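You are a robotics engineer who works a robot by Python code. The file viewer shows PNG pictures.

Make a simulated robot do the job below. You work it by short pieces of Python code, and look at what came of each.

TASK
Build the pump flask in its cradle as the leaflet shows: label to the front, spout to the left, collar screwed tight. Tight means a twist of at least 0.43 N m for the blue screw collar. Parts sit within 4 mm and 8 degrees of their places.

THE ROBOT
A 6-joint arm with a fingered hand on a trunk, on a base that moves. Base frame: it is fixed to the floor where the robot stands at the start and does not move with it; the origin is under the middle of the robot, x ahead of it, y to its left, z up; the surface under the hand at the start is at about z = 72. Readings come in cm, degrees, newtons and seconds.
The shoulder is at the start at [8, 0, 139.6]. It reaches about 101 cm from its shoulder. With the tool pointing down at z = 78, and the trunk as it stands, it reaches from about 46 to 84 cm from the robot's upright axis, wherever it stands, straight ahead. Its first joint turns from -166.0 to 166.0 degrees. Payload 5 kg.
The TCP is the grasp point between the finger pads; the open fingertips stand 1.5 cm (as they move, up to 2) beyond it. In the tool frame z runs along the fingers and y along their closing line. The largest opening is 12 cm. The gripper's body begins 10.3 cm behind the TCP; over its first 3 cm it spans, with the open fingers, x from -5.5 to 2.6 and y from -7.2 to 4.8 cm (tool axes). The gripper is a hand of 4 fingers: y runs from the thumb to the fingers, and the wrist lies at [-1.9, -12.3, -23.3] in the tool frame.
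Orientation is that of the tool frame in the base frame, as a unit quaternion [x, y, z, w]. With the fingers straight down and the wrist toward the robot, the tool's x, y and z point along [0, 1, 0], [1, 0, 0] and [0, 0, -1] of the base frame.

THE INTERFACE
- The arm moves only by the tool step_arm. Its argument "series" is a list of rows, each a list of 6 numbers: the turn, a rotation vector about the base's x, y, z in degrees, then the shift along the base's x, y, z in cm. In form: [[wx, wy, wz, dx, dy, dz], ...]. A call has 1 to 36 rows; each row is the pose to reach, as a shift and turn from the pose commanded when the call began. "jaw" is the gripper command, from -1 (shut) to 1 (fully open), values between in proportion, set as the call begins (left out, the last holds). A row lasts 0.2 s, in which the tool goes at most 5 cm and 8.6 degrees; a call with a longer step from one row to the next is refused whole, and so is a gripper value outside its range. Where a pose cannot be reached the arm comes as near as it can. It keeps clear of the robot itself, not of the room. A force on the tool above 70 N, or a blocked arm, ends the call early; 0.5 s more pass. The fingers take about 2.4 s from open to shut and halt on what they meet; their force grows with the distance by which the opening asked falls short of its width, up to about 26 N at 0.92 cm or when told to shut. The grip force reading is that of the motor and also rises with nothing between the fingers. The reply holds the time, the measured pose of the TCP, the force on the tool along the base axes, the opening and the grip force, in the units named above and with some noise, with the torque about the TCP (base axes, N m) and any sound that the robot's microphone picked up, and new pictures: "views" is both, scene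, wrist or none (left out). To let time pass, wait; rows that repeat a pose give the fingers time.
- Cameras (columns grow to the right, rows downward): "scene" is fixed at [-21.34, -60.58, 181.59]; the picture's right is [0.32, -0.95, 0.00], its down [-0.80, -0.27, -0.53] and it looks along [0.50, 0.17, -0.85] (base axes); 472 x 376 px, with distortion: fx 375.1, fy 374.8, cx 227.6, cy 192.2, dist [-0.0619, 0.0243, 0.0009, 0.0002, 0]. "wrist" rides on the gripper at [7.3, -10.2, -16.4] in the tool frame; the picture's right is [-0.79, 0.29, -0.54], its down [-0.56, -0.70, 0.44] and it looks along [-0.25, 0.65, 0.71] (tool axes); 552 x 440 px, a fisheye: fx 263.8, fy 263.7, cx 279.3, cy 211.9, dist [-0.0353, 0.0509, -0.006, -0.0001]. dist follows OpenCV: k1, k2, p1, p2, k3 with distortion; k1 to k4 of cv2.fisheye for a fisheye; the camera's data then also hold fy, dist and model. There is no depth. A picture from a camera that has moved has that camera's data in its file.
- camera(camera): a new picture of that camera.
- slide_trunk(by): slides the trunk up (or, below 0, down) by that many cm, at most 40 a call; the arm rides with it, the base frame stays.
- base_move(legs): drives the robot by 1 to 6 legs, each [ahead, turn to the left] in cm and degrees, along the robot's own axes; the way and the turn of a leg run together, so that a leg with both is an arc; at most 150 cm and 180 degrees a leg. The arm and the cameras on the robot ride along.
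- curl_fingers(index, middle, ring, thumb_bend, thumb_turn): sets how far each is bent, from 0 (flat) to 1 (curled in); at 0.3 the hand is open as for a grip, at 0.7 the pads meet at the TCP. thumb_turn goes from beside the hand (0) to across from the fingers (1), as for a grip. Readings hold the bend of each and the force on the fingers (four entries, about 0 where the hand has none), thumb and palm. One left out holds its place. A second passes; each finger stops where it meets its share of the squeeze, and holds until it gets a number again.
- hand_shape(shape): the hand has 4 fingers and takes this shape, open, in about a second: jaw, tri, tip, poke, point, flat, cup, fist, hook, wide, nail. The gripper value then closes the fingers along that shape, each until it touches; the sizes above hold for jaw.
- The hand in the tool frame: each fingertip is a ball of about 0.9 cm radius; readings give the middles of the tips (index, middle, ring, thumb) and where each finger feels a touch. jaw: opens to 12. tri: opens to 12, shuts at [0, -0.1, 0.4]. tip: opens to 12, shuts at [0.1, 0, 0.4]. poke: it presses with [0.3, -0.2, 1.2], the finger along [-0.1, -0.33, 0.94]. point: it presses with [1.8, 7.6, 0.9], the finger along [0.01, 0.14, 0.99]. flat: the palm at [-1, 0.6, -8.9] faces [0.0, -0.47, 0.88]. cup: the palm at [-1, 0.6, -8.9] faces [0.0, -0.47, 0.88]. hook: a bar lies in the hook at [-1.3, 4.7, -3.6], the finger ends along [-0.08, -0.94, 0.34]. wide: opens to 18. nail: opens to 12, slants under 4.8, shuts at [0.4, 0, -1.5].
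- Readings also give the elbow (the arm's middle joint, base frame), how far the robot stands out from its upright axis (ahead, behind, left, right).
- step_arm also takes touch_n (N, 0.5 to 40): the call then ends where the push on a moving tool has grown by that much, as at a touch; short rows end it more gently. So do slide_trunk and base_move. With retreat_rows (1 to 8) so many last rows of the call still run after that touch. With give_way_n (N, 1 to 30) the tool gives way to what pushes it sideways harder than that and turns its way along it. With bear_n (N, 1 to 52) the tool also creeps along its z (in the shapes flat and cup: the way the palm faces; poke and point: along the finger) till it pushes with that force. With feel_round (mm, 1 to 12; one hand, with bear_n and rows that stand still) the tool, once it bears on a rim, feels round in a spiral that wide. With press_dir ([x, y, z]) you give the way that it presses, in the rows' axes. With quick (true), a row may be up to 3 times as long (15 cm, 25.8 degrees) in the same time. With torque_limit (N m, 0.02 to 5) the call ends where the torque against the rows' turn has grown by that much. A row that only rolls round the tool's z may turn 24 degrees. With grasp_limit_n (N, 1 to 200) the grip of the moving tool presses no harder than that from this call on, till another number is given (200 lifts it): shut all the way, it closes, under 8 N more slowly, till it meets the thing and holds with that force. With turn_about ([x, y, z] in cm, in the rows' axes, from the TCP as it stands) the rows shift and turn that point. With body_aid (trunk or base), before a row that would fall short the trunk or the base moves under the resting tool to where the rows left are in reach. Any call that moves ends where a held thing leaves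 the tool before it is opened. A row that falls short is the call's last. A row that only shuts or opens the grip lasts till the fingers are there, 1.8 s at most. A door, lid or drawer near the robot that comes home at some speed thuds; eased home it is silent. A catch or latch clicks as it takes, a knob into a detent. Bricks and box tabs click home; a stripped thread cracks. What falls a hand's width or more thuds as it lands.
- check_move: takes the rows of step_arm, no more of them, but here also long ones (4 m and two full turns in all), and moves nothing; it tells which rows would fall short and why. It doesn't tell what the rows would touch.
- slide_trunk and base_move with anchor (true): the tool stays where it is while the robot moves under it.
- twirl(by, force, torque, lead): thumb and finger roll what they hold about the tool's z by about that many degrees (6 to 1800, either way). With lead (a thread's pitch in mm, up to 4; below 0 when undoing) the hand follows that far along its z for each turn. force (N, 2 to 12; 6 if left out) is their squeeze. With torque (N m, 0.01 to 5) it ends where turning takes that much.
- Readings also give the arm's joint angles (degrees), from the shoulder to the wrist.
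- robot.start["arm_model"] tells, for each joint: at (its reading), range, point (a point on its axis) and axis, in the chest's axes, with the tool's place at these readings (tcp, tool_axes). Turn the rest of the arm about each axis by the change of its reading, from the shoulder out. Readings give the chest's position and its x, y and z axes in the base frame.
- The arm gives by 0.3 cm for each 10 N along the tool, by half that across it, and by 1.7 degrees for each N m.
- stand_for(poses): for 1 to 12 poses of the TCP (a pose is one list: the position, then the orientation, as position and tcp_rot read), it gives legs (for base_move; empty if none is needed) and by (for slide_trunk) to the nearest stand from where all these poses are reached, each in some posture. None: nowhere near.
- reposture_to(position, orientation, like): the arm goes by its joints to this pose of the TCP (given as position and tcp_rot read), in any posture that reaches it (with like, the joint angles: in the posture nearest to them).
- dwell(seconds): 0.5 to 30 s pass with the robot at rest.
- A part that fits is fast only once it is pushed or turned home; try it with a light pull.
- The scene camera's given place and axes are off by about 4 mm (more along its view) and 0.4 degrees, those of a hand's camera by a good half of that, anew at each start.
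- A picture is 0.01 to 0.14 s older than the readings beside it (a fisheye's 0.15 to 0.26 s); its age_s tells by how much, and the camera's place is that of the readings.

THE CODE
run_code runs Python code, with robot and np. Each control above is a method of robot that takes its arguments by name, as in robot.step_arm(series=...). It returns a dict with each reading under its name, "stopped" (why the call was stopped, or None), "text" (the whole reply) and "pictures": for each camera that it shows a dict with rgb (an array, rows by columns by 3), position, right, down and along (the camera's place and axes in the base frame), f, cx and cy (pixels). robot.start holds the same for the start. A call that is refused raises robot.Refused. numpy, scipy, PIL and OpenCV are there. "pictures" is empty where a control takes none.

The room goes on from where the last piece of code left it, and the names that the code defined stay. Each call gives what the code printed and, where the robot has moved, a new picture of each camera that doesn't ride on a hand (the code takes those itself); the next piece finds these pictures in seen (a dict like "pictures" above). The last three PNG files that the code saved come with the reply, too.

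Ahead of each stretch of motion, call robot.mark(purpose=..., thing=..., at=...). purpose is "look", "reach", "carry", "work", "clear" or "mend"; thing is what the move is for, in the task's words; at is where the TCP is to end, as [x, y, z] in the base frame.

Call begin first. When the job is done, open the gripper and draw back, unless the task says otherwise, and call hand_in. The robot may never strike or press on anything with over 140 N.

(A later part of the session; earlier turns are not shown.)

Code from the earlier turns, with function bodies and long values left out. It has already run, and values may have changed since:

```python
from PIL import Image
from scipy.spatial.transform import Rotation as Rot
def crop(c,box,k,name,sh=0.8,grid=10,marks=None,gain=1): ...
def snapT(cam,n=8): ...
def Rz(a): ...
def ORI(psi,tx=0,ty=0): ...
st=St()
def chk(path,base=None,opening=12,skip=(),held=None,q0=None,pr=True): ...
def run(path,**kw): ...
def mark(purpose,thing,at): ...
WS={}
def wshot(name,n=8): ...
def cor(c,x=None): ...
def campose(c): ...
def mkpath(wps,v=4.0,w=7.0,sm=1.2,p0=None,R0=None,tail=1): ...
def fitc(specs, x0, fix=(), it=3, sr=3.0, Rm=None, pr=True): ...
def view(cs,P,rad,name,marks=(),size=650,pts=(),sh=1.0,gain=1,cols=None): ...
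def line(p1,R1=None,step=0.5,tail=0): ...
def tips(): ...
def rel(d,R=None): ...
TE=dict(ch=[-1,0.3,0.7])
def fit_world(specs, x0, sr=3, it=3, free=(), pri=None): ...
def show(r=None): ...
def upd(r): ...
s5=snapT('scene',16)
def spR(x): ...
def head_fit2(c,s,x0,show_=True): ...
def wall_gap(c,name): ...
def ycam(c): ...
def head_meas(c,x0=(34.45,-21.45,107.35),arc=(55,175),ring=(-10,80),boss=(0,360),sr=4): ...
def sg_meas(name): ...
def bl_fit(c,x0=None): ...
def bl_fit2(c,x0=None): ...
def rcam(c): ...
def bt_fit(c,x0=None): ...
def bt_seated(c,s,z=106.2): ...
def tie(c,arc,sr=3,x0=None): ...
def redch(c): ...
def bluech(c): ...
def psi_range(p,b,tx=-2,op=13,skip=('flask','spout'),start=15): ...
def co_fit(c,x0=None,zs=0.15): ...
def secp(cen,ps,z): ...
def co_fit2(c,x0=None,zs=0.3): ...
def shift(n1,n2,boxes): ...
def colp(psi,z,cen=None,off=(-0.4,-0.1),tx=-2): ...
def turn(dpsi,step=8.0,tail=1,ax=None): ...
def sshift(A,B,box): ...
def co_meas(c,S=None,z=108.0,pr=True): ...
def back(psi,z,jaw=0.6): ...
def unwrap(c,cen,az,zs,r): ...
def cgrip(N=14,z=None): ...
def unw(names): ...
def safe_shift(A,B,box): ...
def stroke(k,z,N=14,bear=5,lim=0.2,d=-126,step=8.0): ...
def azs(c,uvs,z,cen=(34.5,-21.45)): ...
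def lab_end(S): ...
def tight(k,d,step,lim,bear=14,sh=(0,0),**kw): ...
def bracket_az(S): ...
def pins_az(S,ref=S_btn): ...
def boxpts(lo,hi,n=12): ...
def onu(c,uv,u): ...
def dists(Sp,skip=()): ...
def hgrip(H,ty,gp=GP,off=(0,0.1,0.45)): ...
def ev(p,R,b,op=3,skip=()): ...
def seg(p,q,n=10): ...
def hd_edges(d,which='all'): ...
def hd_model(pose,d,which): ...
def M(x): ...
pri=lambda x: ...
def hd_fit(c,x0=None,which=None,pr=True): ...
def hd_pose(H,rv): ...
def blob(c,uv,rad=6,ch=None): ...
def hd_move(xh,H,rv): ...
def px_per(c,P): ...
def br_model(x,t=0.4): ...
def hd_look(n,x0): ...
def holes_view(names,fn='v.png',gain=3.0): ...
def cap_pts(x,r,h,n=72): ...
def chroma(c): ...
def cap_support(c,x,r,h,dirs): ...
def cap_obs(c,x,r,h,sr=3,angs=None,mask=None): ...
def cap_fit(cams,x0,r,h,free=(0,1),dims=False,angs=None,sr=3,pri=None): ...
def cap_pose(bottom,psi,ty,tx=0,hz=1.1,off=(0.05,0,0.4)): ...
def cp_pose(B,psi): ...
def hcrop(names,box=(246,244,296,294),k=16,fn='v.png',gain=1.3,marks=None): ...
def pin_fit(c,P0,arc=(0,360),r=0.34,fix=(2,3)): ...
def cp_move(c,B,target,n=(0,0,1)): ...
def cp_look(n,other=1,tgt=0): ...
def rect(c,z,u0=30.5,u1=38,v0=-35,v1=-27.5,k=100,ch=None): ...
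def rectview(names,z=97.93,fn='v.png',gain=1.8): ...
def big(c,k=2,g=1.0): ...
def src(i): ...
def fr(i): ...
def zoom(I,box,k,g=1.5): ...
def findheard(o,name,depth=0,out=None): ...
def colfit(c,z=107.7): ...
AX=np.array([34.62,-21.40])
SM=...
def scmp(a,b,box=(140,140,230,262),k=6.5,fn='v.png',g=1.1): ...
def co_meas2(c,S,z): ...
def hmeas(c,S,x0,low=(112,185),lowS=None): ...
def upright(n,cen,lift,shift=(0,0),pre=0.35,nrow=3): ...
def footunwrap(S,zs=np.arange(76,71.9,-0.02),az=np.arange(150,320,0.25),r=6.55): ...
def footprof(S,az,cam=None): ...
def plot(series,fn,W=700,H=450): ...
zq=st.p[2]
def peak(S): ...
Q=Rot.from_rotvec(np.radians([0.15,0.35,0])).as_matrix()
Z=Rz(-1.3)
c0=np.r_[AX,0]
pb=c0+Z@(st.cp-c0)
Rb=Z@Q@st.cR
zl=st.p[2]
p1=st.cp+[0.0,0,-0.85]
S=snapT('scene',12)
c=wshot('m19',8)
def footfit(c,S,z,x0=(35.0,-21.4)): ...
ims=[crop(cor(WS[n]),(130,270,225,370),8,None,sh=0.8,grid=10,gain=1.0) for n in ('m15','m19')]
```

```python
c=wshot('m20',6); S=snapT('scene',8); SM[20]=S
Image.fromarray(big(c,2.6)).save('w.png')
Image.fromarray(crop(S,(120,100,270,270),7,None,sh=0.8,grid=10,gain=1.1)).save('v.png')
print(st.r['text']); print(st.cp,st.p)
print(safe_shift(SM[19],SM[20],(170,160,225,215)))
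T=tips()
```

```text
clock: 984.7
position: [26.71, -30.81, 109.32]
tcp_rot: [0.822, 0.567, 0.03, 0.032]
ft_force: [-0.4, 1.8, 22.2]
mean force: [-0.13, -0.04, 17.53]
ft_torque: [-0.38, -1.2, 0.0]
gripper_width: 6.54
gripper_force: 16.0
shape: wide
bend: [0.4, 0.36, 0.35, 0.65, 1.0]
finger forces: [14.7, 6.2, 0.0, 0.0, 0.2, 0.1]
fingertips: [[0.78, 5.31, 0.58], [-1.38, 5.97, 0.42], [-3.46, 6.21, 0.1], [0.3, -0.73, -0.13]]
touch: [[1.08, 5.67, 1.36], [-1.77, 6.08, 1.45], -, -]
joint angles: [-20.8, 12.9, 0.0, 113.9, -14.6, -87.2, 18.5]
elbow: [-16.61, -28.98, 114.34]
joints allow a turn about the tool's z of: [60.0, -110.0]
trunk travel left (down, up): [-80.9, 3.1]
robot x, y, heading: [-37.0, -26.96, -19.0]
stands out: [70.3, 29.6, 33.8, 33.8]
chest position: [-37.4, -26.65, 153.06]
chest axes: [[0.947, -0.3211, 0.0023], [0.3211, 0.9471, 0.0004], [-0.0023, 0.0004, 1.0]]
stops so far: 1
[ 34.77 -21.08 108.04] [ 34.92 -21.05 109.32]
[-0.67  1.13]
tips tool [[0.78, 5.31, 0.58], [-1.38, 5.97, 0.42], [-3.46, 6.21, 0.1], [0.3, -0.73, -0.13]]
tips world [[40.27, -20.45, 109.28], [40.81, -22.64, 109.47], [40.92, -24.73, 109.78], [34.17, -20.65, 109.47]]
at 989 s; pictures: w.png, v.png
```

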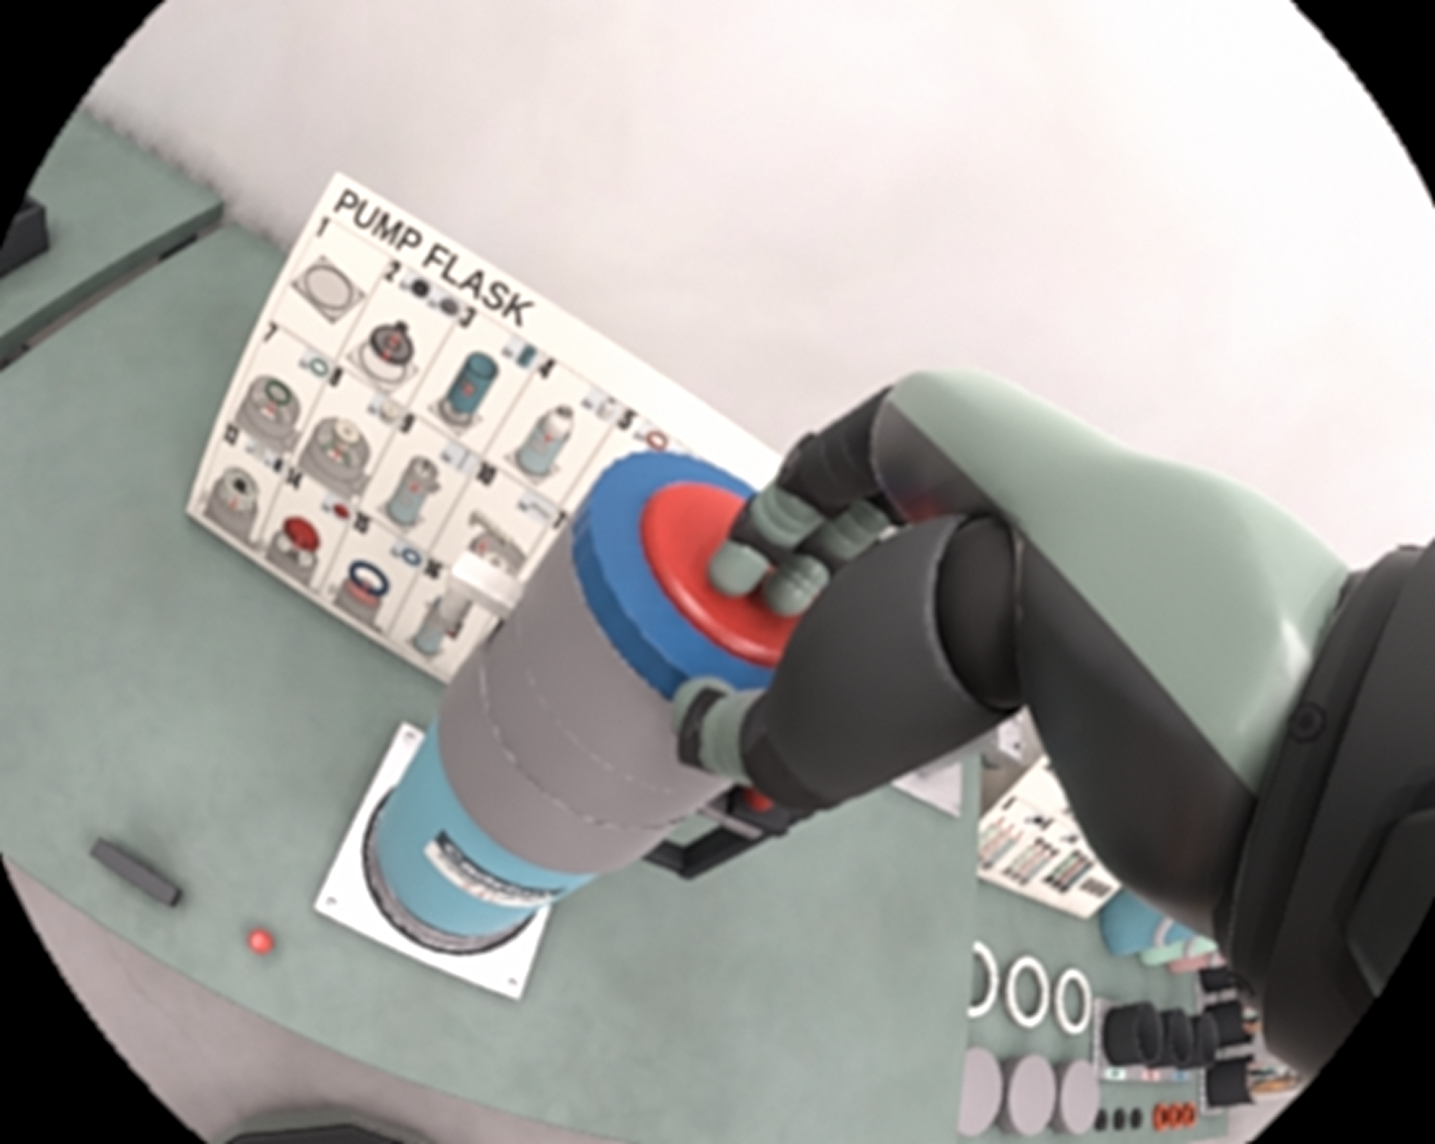

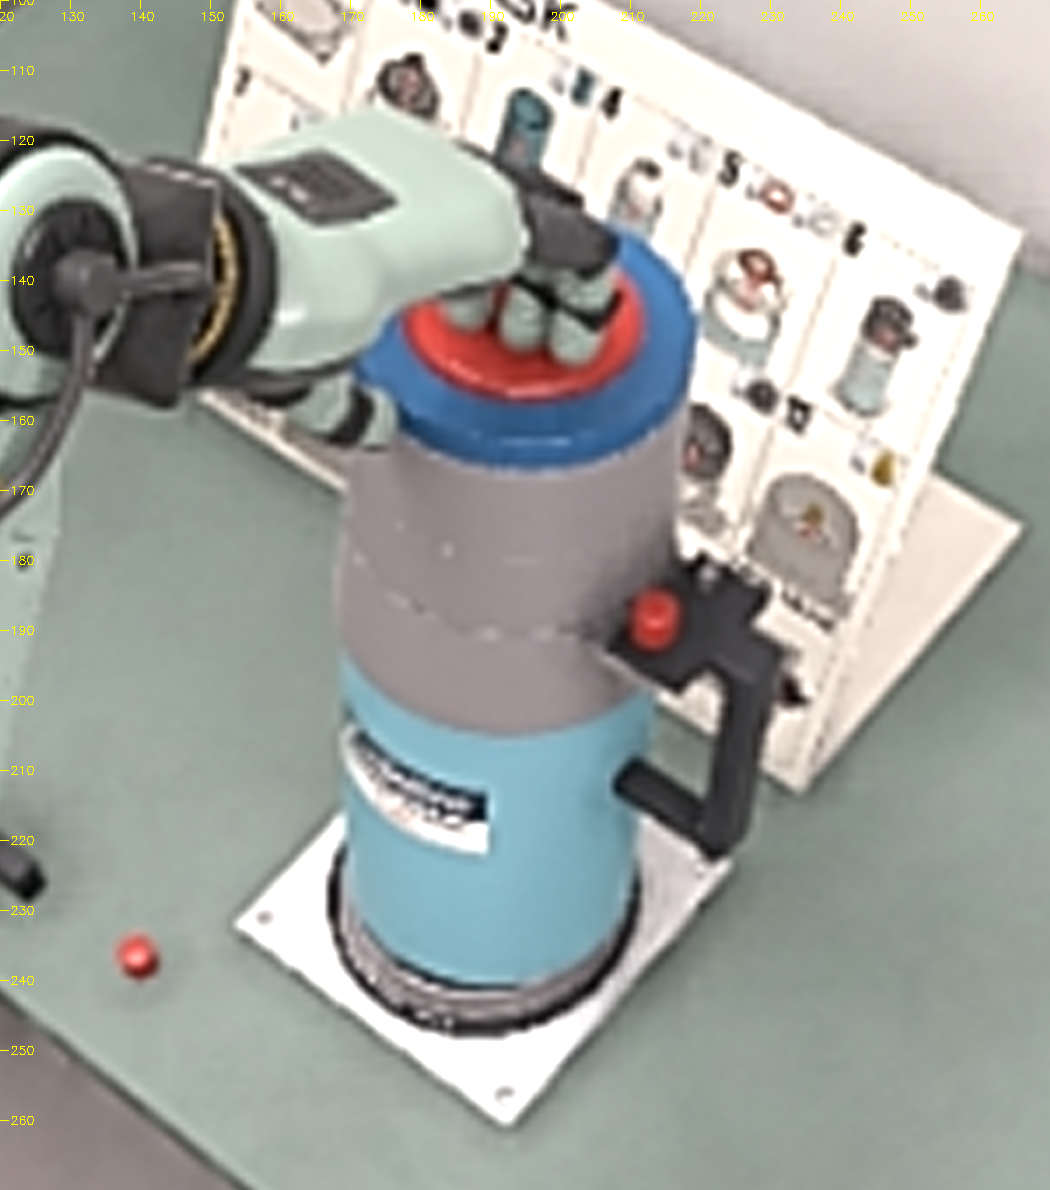

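```python
def flfit(c,S,x0,it=4,sr=4,foot=True):
    # x0: collar top centre + tilt; circles: collar, skirt edge, jacket foot
    cb=bluech(c); Sb=bluech(S)
    W=[(Sb,-1.15,6.5,'e-',(195,285)),(S,SKZ,SKR,'e+',(185,265),TE),(c,SKZ,SKR,'e+',(125,215),TE)]
    if foot: W+=[(S,-33.9,6.6,'e-',(175,290),TE),(c,-33.9,6.6,'e-',(115,200),TE)]
    x,Rm,C,E=fit_world(W,x0,sr=sr,it=it); ft=x[:3]-33.9*Rm[:,2]; print('    top',x[:3].round(2),'foot',ft.round(2),'lean',np.degrees(np.arcsin(Rm[:2,2])).round(2)); return x,Rm,C,E
sk=fitc([(SM[15],'e+',(185,265),TE),(WS['m15'],'e+',(125,200),TE)],[34.65,-21.4,91.6,6.85],fix=(0,1),sr=4)[0]
SKZ=sk[2]-107.6; SKR=sk[3]
flfit(WS['m15'],SM[15],[34.6,-21.4,107.6,0,0]); flfit(WS['m18'],SM[18],[34.5,-21.49,108.6,0,-1.4])
o19=flfit(WS['m19'],SM[19],[41.6,-21.6,108.0,0.8,10.7],sr=5)
o20=flfit(WS['m20'],SM[20],[41.3,-21.6,108.0,0.8,10.2],sr=5)
view([SM[20],WS['m20']],np.array([38,-21.4,91]),20,'v.png',size=850,marks=np.vstack(o20[2]))
```

```text
circle [34.65, -21.4, 91.962, 6.968] [(20, 0.06), (19, 0.12)]
fit [ 34.58 -21.37 107.75  -0.1   -0.14] [] normal [-0.002, 0.002, 1.0] [(30, 0.06), (26, 0.25), (30, 0.14), (39, 0.0), (29, 0.13)]
    top [ 34.58 -21.37 107.75] foot [ 34.66 -21.43  73.85] lean [-0.14  0.1 ]
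fit [ 34.45 -21.52 108.9    0.38  -1.51] [] normal [-0.026, -0.007, 1.0] [(30, 0.12), (26, 0.13), (28, 0.34), (39, 0.26), (29, 0.09)]
    top [ 34.45 -21.52 108.9 ] foot [ 35.34 -21.3   75.01] lean [-1.51 -0.38]
fit [ 42.06 -21.11 107.71  -0.02  11.74] [] normal [0.203, 0.0, 0.979] [(30, 0.06), (27, 0.25), (30, 0.13), (39, 0.13), (29, 0.02)]
    top [ 42.06 -21.11 107.71] foot [ 35.17 -21.12  74.52] lean [11.74  0.02]
fit [ 41.39 -21.15 107.63  -0.13  10.4 ] [] normal [0.18, 0.002, 0.984] [(30, 0.02), (27, 0.12), (30, 0.13), (39, 0.09), (29, 0.07)]
    top [ 41.39 -21.15 107.63] foot [ 35.28 -21.22  74.28] lean [10.4   0.13]
at 989 s; pictures: v.png
```

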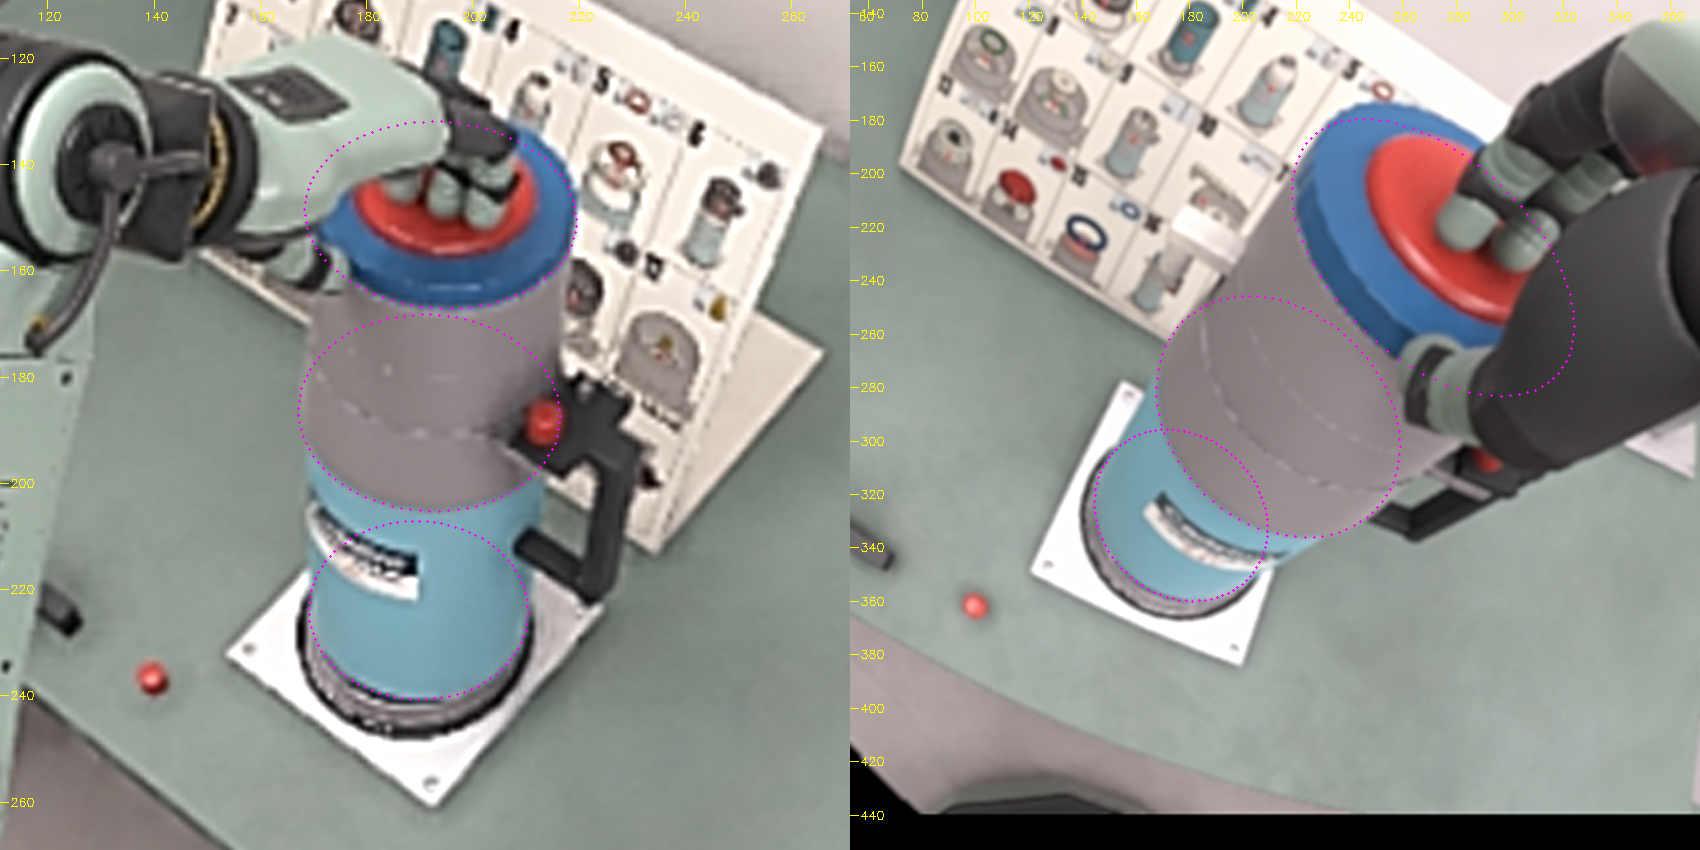

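```python
r=upd(robot.curl_fingers(thumb_bend=0.2)); show(); print(r['bend'],r['fingertips'],r.get('touch'))
S=snapT('scene',3); c=wshot('m21',2); SM[21]=S
o=flfit(c,S,o20[0][:5],sr=5)
if o[0][4]<12.5:
    r=run([rel([-0.1*d,0,d]) for d in (0.3,0.55,0.8,1.0,1.15,1.3,1.3)]); print(r['bend'],r.get('touch'))
    S=snapT('scene',3); c=wshot('m22',2); SM[22]=S
    o=flfit(c,S,o[0][:5],sr=5)
view([S,c],np.array([38,-21.4,91]),20,'v.png',size=850,marks=np.vstack(o[2]))
```

```text
t992.3 p [ 34.89 -21.06 109.38] psi -2.7 z [0.08, 0.009, -0.997] F [-1.58  0.01 21.7 ] M [ 0.04 -1.1   0.03] w 9.21 g 10.3 ff [15.5, 5.5, 0.0, 0.0, 0.0, 0.0] stop: None | []
[0.46, 0.41, 0.46, 0.35, 1.0] [[0.8, 4.59, 0.4], [-1.49, 5.25, 0.39], [-3.59, 4.62, 0.02], [-0.82, -5.95, 0.29]] [[1.24, 4.9, 1.37], [-1.87, 5.21, 1.43], None, None]
fit [ 41.36 -21.19 107.62  -0.15  10.29] [] normal [0.179, 0.003, 0.984] [(30, 0.12), (27, 0.0), (30, 0.13), (39, 0.12), (29, 0.12)]
    top [ 41.36 -21.19 107.62] foot [ 35.31 -21.28  74.27] lean [10.29  0.15]
t994.1 p [ 34.58 -21.03 109.57] psi -2.8 z [0.038, 0.006, -0.999] F [-0.44  0.38  3.  ] M [ 0.02 -0.14 -0.02] w 10.59 g 1.4 ff [2.6, 0.4, 0.0, 0.1, 0.1, 0.0] stop: None | []
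[0.46, 0.42, 0.46, 0.35, 1.0] [[1.22, 4.9, 1.38], [-2.04, 5.04, 1.46], None, None]
fit [ 40.68 -21.16 107.61  -0.24   9.21] [] normal [0.16, 0.004, 0.987] [(30, 0.12), (27, 0.12), (30, 0.13), (39, 0.01), (29, 0.13)]
    top [ 40.68 -21.16 107.61] foot [ 35.25 -21.29  74.14] lean [9.21 0.23]
at 994 s; pictures: scene, v.png
```

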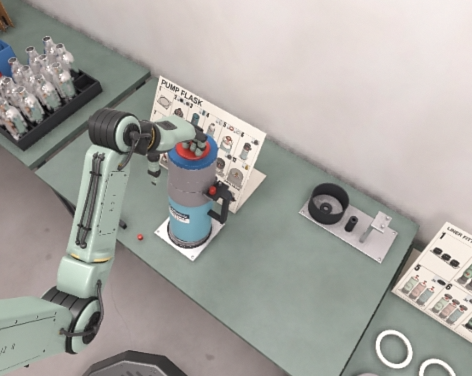

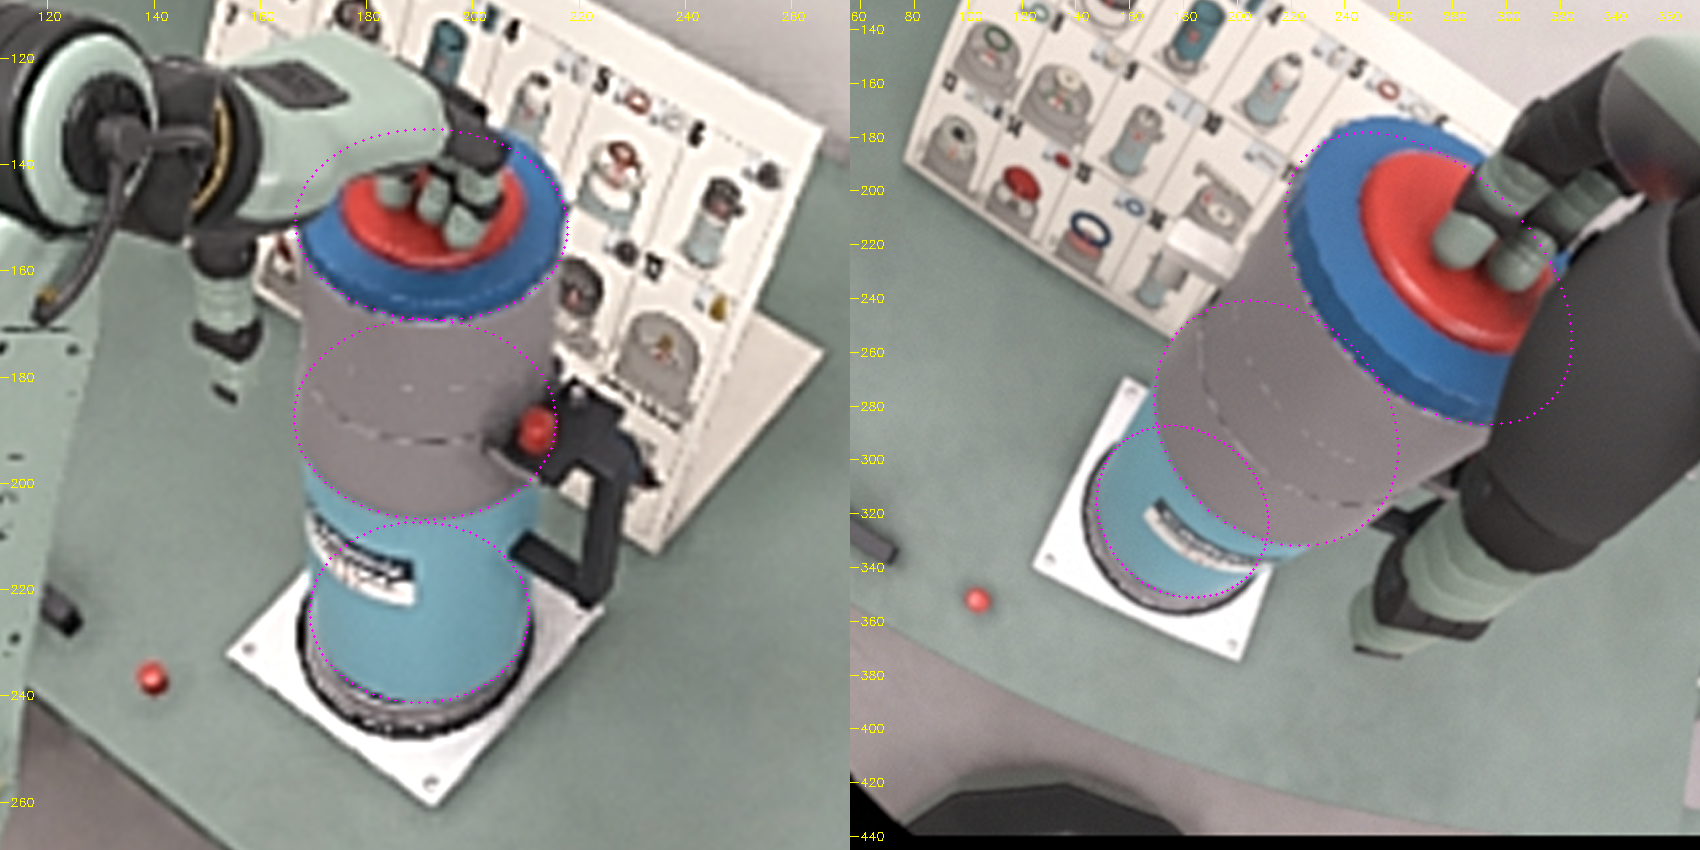

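```python
r=run([rel([-d,0,-0.03*d]) for d in (0.25,0.5,0.75,1.0,1.2,1.2,1.2,1.2)]); print(r['bend'],r.get('touch'),r.get('mean force'))
S=snapT('scene',3); c=wshot('m23',2); SM[23]=S
o=flfit(c,S,o[0][:5]+[-1.2,0,0,0,-2.0],sr=5)
x=o[0]; print('far edge z',(x[2]-33.9*o[1][2,2]-6.6*o[1][0,2]).round(2))
view([S,c],np.array([38,-21.4,91]),20,'v.png',size=850,marks=np.vstack(o[2]))
```

```text
t995.8 p [ 33.41 -21.06 109.73] psi -2.9 z [0.044, 0.002, -0.999] F [ 2.21 -0.02  5.8 ] M [-0.07 -0.28  0.  ] w 10.7 g 3.1 ff [2.9, 2.8, 0.0, 0.0, 0.1, 0.0] stop: None | []
[0.44, 0.41, 0.46, 0.36, 1.0] [[1.18, 5.17, 1.41], [-1.79, 5.34, 1.4], None, None] [2.03, -0.62, 5.65]
fit [ 40.21 -21.24 107.8   -0.25   8.49] [] normal [0.148, 0.004, 0.989] [(30, 0.01), (27, 0.12), (30, 0.1), (39, 0.01), (29, 0.11)]
    top [ 40.21 -21.24 107.8 ] foot [ 35.2  -21.38  74.27] lean [8.49 0.24]
far edge z 73.3
at 996 s; pictures: scene, v.png
```

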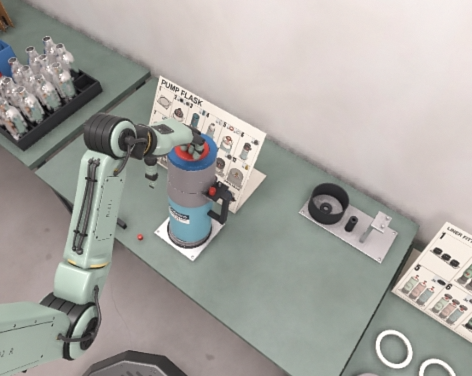

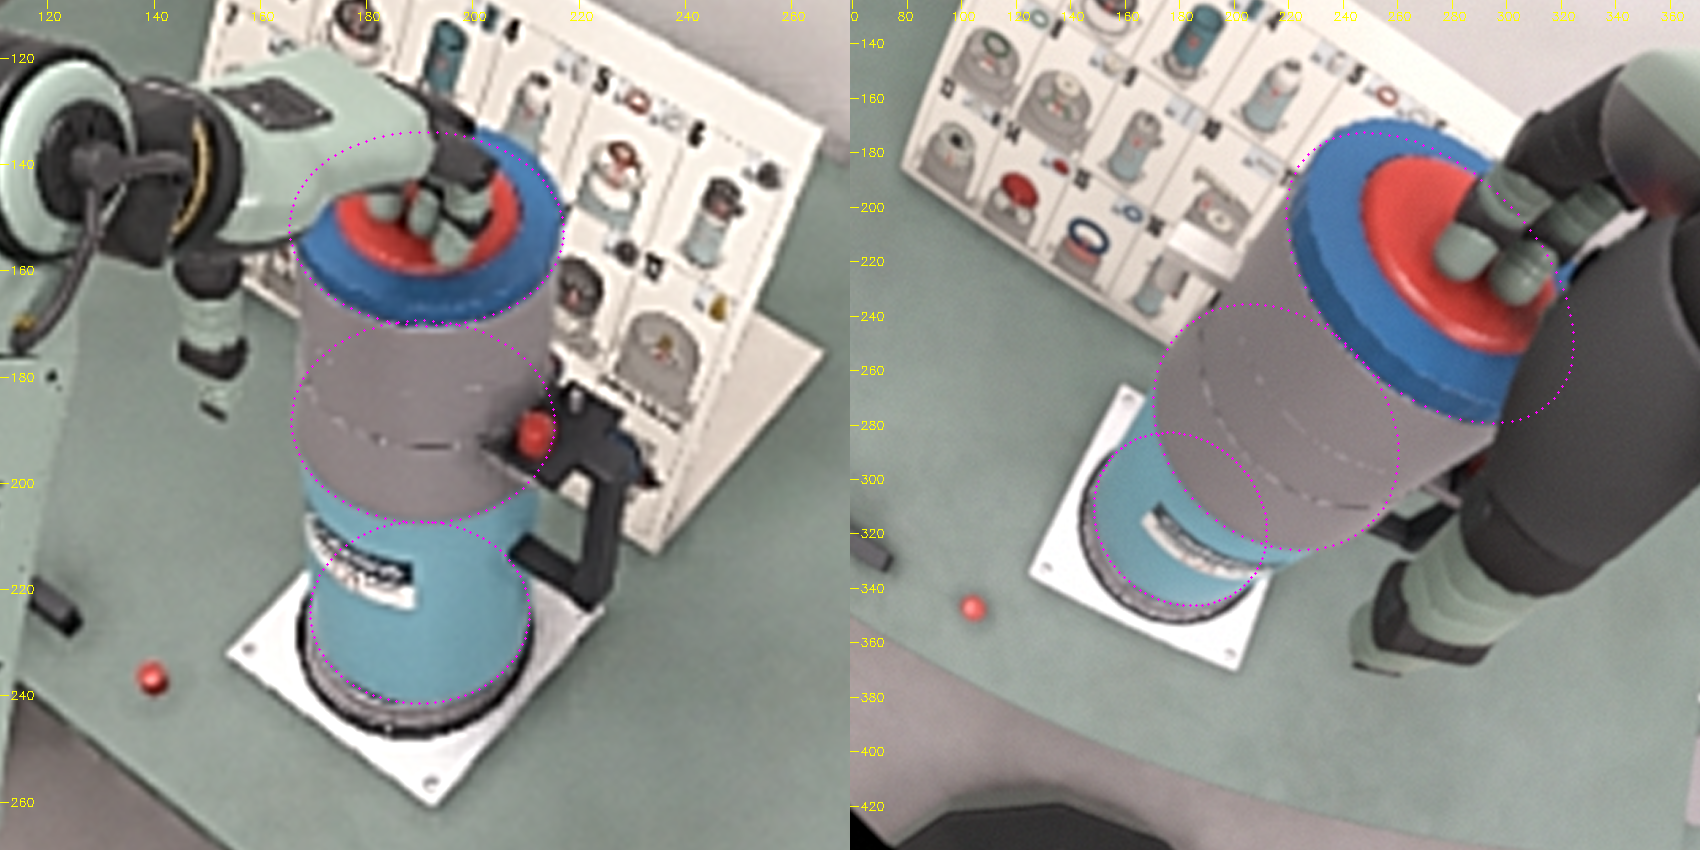

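```python
run([rel(d) for d in ([0.35,0,0.1],[0.65,0,0.3],[0.8,0,0.7],[1.0,0,1.4],[1.4,0,2.2],[1.8,0,2.6])])
S=snapT('scene',4); c=wshot('m24',4); SM[24]=S
o=flfit(c,S,o[0][:5]+[0.3,0,0,0,0.6],sr=5); xF,RF=o[0][:5].copy(),o[1].copy()
def colp2(x,Rm,psi,depth,off=(-0.3,-0.15),tx=-2):
    R=Rm@ORI(psi,tx,0); p=x[:3]-Rm[:,2]*depth-R@np.array([off[0],off[1],0]); return p,R
pg,Rg=colp2(xF,RF,-2,0.55); print(pg,Rg[:,2].round(3)); print(ev(pg,Rg,st.base,14.5,('flask','dome')))
ph,Rh=colp2(xF,RF,-2,-3.4)
P=mkpath([(ph,Rh)],v=2.0,w=5,tail=2); oo=chk(P,opening=15,skip=('flask','dome'))
oo2=chk([(pg,Rg)],opening=15,skip=('flask','dome'))
view([S,c],np.array([38,-21.4,91]),20,'v.png',size=850,marks=np.vstack(o[2]))
```

```text
t997.5 p [ 35.03 -21.24 111.77] psi -2.8 z [0.031, 0.004, -1.0] F [-0.78  0.8  -0.2 ] M [ 0.    0.   -0.03] w 11.04 g 0.0 ff [0.0, 0.0, 0.0, 0.0, 0.0, 0.0] stop: None | []
fit [ 40.38 -21.2  107.73  -0.22   8.9 ] [] normal [0.155, 0.004, 0.988] [(30, 0.12), (27, 0.12), (30, 0.12), (39, 0.12), (29, 0.0)]
    top [ 40.38 -21.2  107.73] foot [ 35.14 -21.32  74.24] lean [8.9  0.21]
[ 40.46 -20.9  107.17] [-0.12 -0.01 -0.99]
[-17, 25, 95, -10, -92, 15] a25(bracket) h9.3(spout) c8 j23
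rows 9 bad [] col 7.2 maxdq 4.4 qend [-17.  29.   0.  97. -10. -97.  15.] 
   [(('hand', 'spout'), (12.7, 5)), (('hand', 'bracket'), (15.7, 5)), (('hand', 'leaflet'), (16.6, 8)), (('hand', 'grip'), (17.6, 0)), (('arm', 'bracket'), (25.4, 6))]
rows 1 bad [] col 7.7 maxdq 19.4 qend [-17.  25.   0.  95. -10. -92.  15.] 
   [(('hand', 'spout'), (9.5, 0)), (('hand', 'bracket'), (12.3, 0)), (('hand', 'leaflet'), (14.7, 0)), (('hand', 'grip'), (15.1, 0)), (('arm', 'bracket'), (24.7, 0))]
at 997 s; pictures: scene, v.png
```

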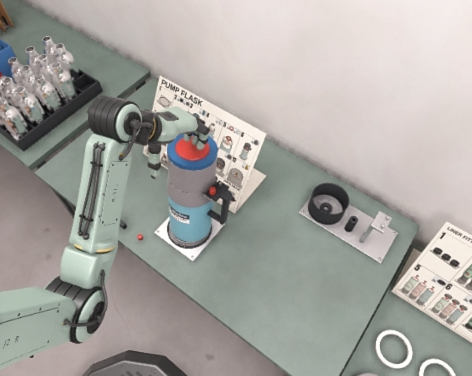

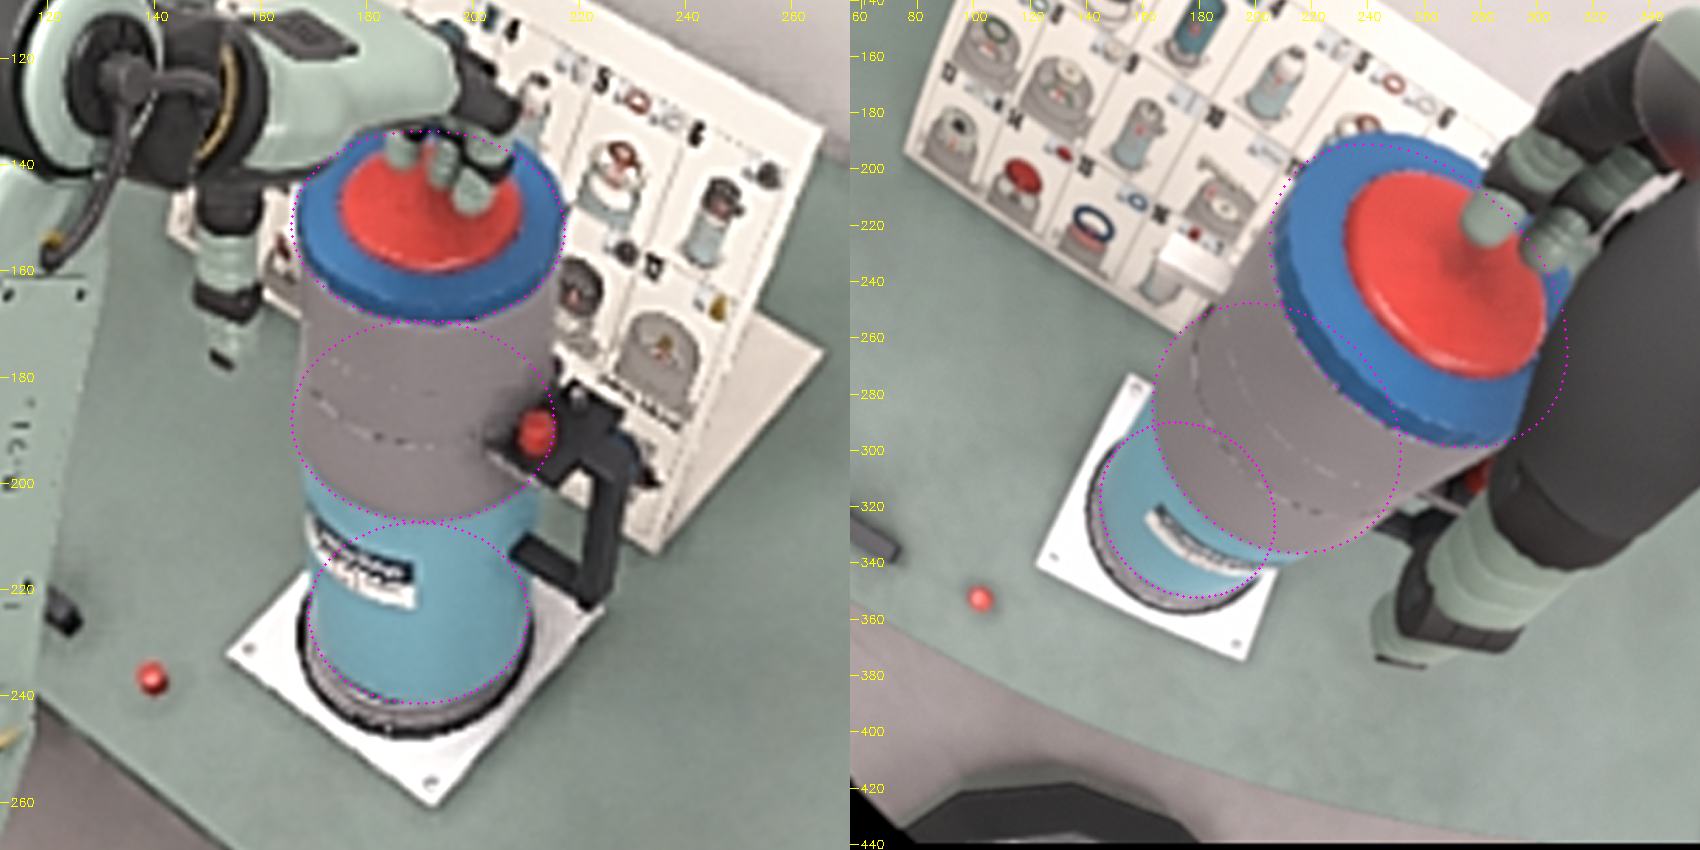

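```python
mark('mend','jacket',pg)
P=mkpath([(st.cp+[1.5,0,0.3],st.cR),(ph,Rh)],v=1.6,w=5,tail=2)
run(P,jaw=0.66); T=tips()
S=snapT('scene',10); c=wshot('m25',10); SM[25]=S
o=flfit(c,S,xF,sr=3); xF,RF=o[0][:5].copy(),o[1].copy()
pc,Rc=campose(cor(c)); print('top in tool',(Rc.T@(xF[:3]-pc)).round(2),'axis in tool',(Rc.T@RF[:,2]).round(3))
for k in (1,10,11,15):
    o_=flfit(WS['m%d'%k],SM[k],[34.6,-21.4,107.7,0,0],sr=3); pc_,Rc_=campose(cor(WS['m%d'%k])); print(k,'top in tool',(Rc_.T@(o_[0][:3]-pc_)).round(2),(Rc_.T@o_[1][:,2]).round(3))
view([S,c],np.array([39,-21.4,100]),15,'v.png',size=850,marks=np.vstack(o[2]))
```

```text
t999.6 p [ 40.95 -20.75 111.05] psi -2.3 z [-0.119, -0.005, -0.993] F [0.2  1.01 0.3 ] M [0.02 0.01 0.02] w 15.01 g 0.0 ff [0.0, 0.0, 0.1, 0.0, 0.0, 0.0] stop: None | []
tips tool [[0.8, 8.29, -0.51], [-1.47, 8.42, -0.49], [-3.59, 8.54, -0.97], [0.05, -8.37, -0.67]]
tips world [[49.32, -20.26, 110.61], [49.35, -22.54, 110.59], [49.45, -24.66, 111.08], [32.77, -20.34, 112.73]]
fit [ 40.49 -21.18 107.61  -0.25   8.91] [] normal [0.155, 0.004, 0.988] [(30, 0.01), (27, 0.12), (30, 0.36), (39, 0.01), (29, 0.14)]
    top [ 40.49 -21.18 107.61] foot [ 35.24 -21.33  74.12] lean [8.91 0.25]
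top in tool [-0.46  0.    3.68] axis in tool [-0.    0.04 -1.  ]
fit [ 34.67 -21.35 107.81  -0.12   0.13] [] normal [0.002, 0.002, 1.0] [(30, 0.12), (24, 0.38), (30, 0.25), (39, 0.0), (29, 0.24)]
    top [ 34.67 -21.35 107.81] foot [ 34.6  -21.42  73.91] lean [0.13 0.12]
1 top in tool [-0.21  0.1  -0.48] [-0.    0.03 -1.  ]
fit [ 34.57 -21.27 107.67  -0.13  -0.03] [] normal [-0.0, 0.002, 1.0] [(30, 0.12), (24, 0.24), (30, 0.28), (39, 0.12), (29, 0.11)]
    top [ 34.57 -21.27 107.67] foot [ 34.59 -21.34  73.77] lean [-0.03  0.13]
10 top in tool [-0.42  0.02 -0.41] [ 0.01  0.04 -1.  ]
fit [ 34.62 -21.36 107.71  -0.11  -0.04] [] normal [-0.001, 0.002, 1.0] [(30, 0.06), (24, 0.25), (30, 0.24), (39, 0.12), (29, 0.13)]
    top [ 34.62 -21.36 107.71] foot [ 34.65 -21.43  73.81] lean [-0.04  0.11]
11 top in tool [-0.41  0.01 -0.26] [ 0.01  0.03 -1.  ]
fit [ 34.58 -21.37 107.75  -0.1   -0.14] [] normal [-0.002, 0.002, 1.0] [(30, 0.06), (26, 0.25), (30, 0.14), (39, 0.01), (29, 0.13)]
    top [ 34.58 -21.37 107.75] foot [ 34.66 -21.43  73.85] lean [-0.14  0.1 ]
15 top in tool [-0.45  0.11 -0.33] [ 0.    0.05 -1.  ]
at 1000 s; pictures: scene, v.png
```

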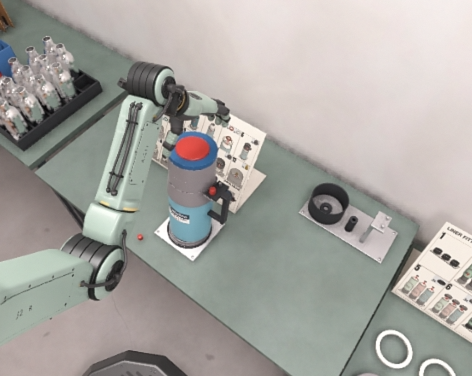

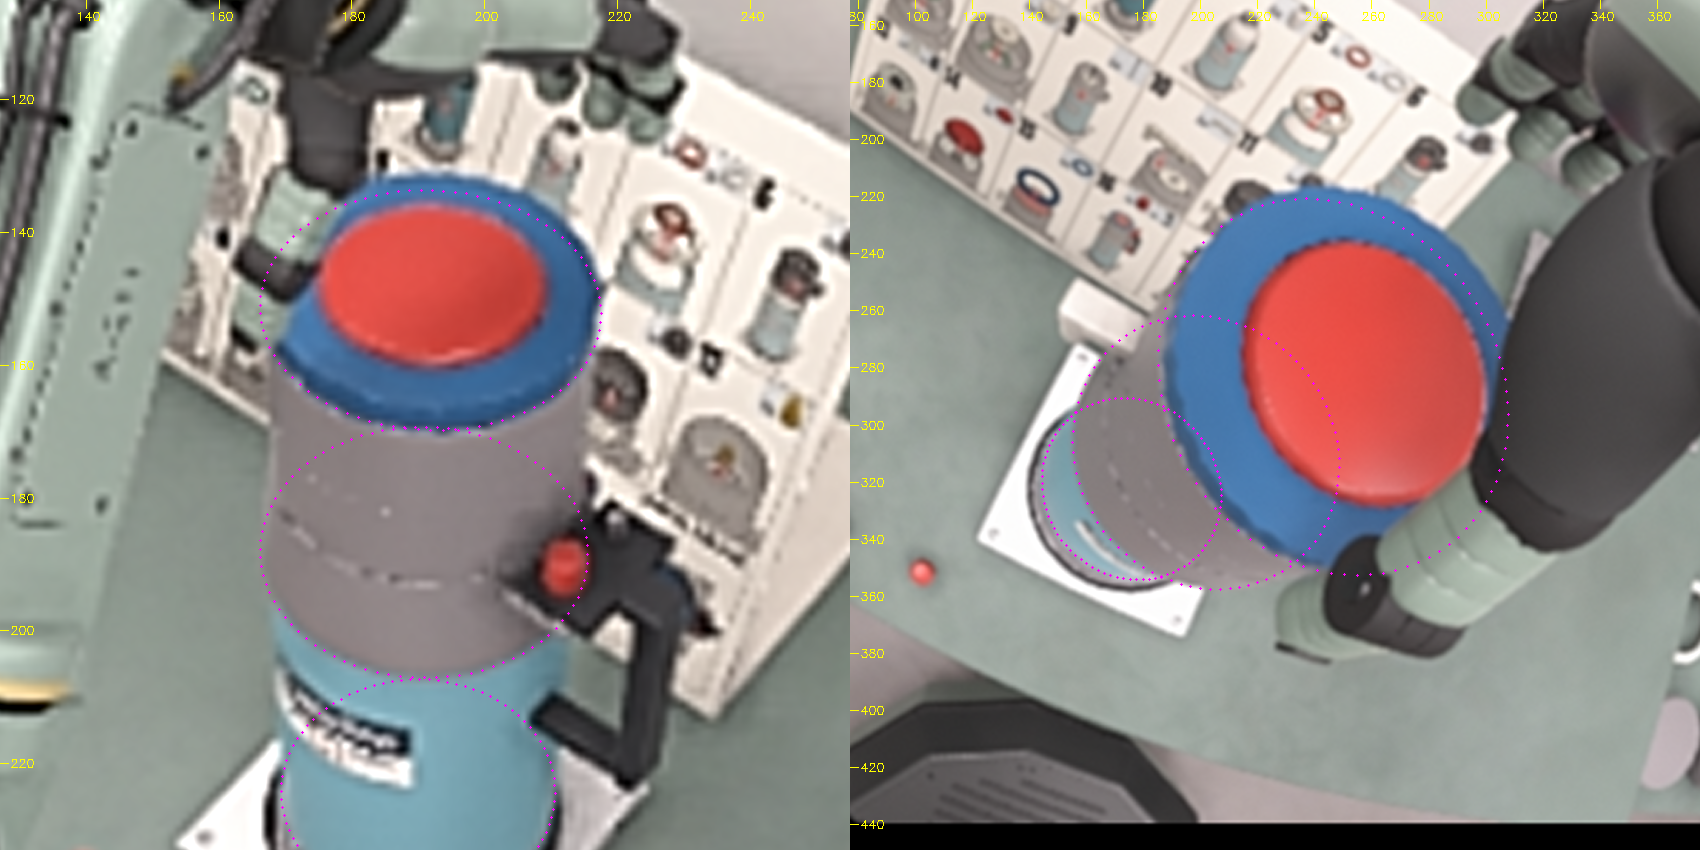

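```python
p1=st.cp+Rc@np.array([-0.06,0.05,4.2])
r=run(line(p1,step=0.9,tail=1),jaw=0.6); print(r.get('touch'))
if max(r['finger forces'])<1.0:
    r=run([(p1,st.cR)]*5,jaw=-1,grasp_limit_n=16); print(st.r.get('touch'),st.r.get('mean force'),r['fingertips'])
S=snapT('scene',8); c=wshot('m26',8); SM[26]=S
o=flfit(c,S,xF,sr=3); xF,RF=o[0][:5].copy(),o[1].copy()
pc,Rc=campose(cor(c)); print('top in tool',(Rc.T@(xF[:3]-pc)).round(2),'axis in tool',(Rc.T@RF[:,2]).round(3))
view([S,c],np.array([38,-21.4,92]),20,'v.png',size=850,marks=np.vstack(o[2]))
```

```text
t1001.0 p [ 40.69 -21.04 106.88] psi -2.4 z [-0.116, -0.005, -0.993] F [ 0.28 -0.54 -1.3 ] M [ 0.01 -0.02  0.02] w 14.41 g 0.0 ff [0.0, 0.1, 0.0, 0.0, 0.0, 0.1] stop: None | []
None
t1003.1 p [ 40.49 -21.01 107.14] psi -2.1 z [-0.125, -0.003, -0.992] F [-2.09  0.27  6.9 ] M [0.06 0.38 0.12] w 12.27 g 16.1 ff [12.9, 8.0, 2.9, 0.1, 28.0, 0.1] stop: None | []
[[0.83, 6.11, -0.45], [-1.32, 6.08, 0.4], [-3.23, 5.52, 0.05], [0.11, -6.39, -0.74]] [0.14, -0.06, 2.1] [[0.81, 6.93, 0.47], [-1.55, 6.67, 0.49], [-3.59, 6.13, 0.04], [0.08, -7.17, 0.11]]
fit [ 40.59 -21.28 107.68  -0.21   8.99] [] normal [0.156, 0.004, 0.988] [(30, 0.13), (27, 0.13), (30, 0.25), (39, 0.25), (29, 0.12)]
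    top [ 40.59 -21.28 107.68] foot [ 35.3 -21.4  74.2] lean [8.99 0.2 ]
top in tool [-0.36  0.06 -0.48] axis in tool [-0.    0.03 -1.  ]
at 1003 s; pictures: scene, v.png
```

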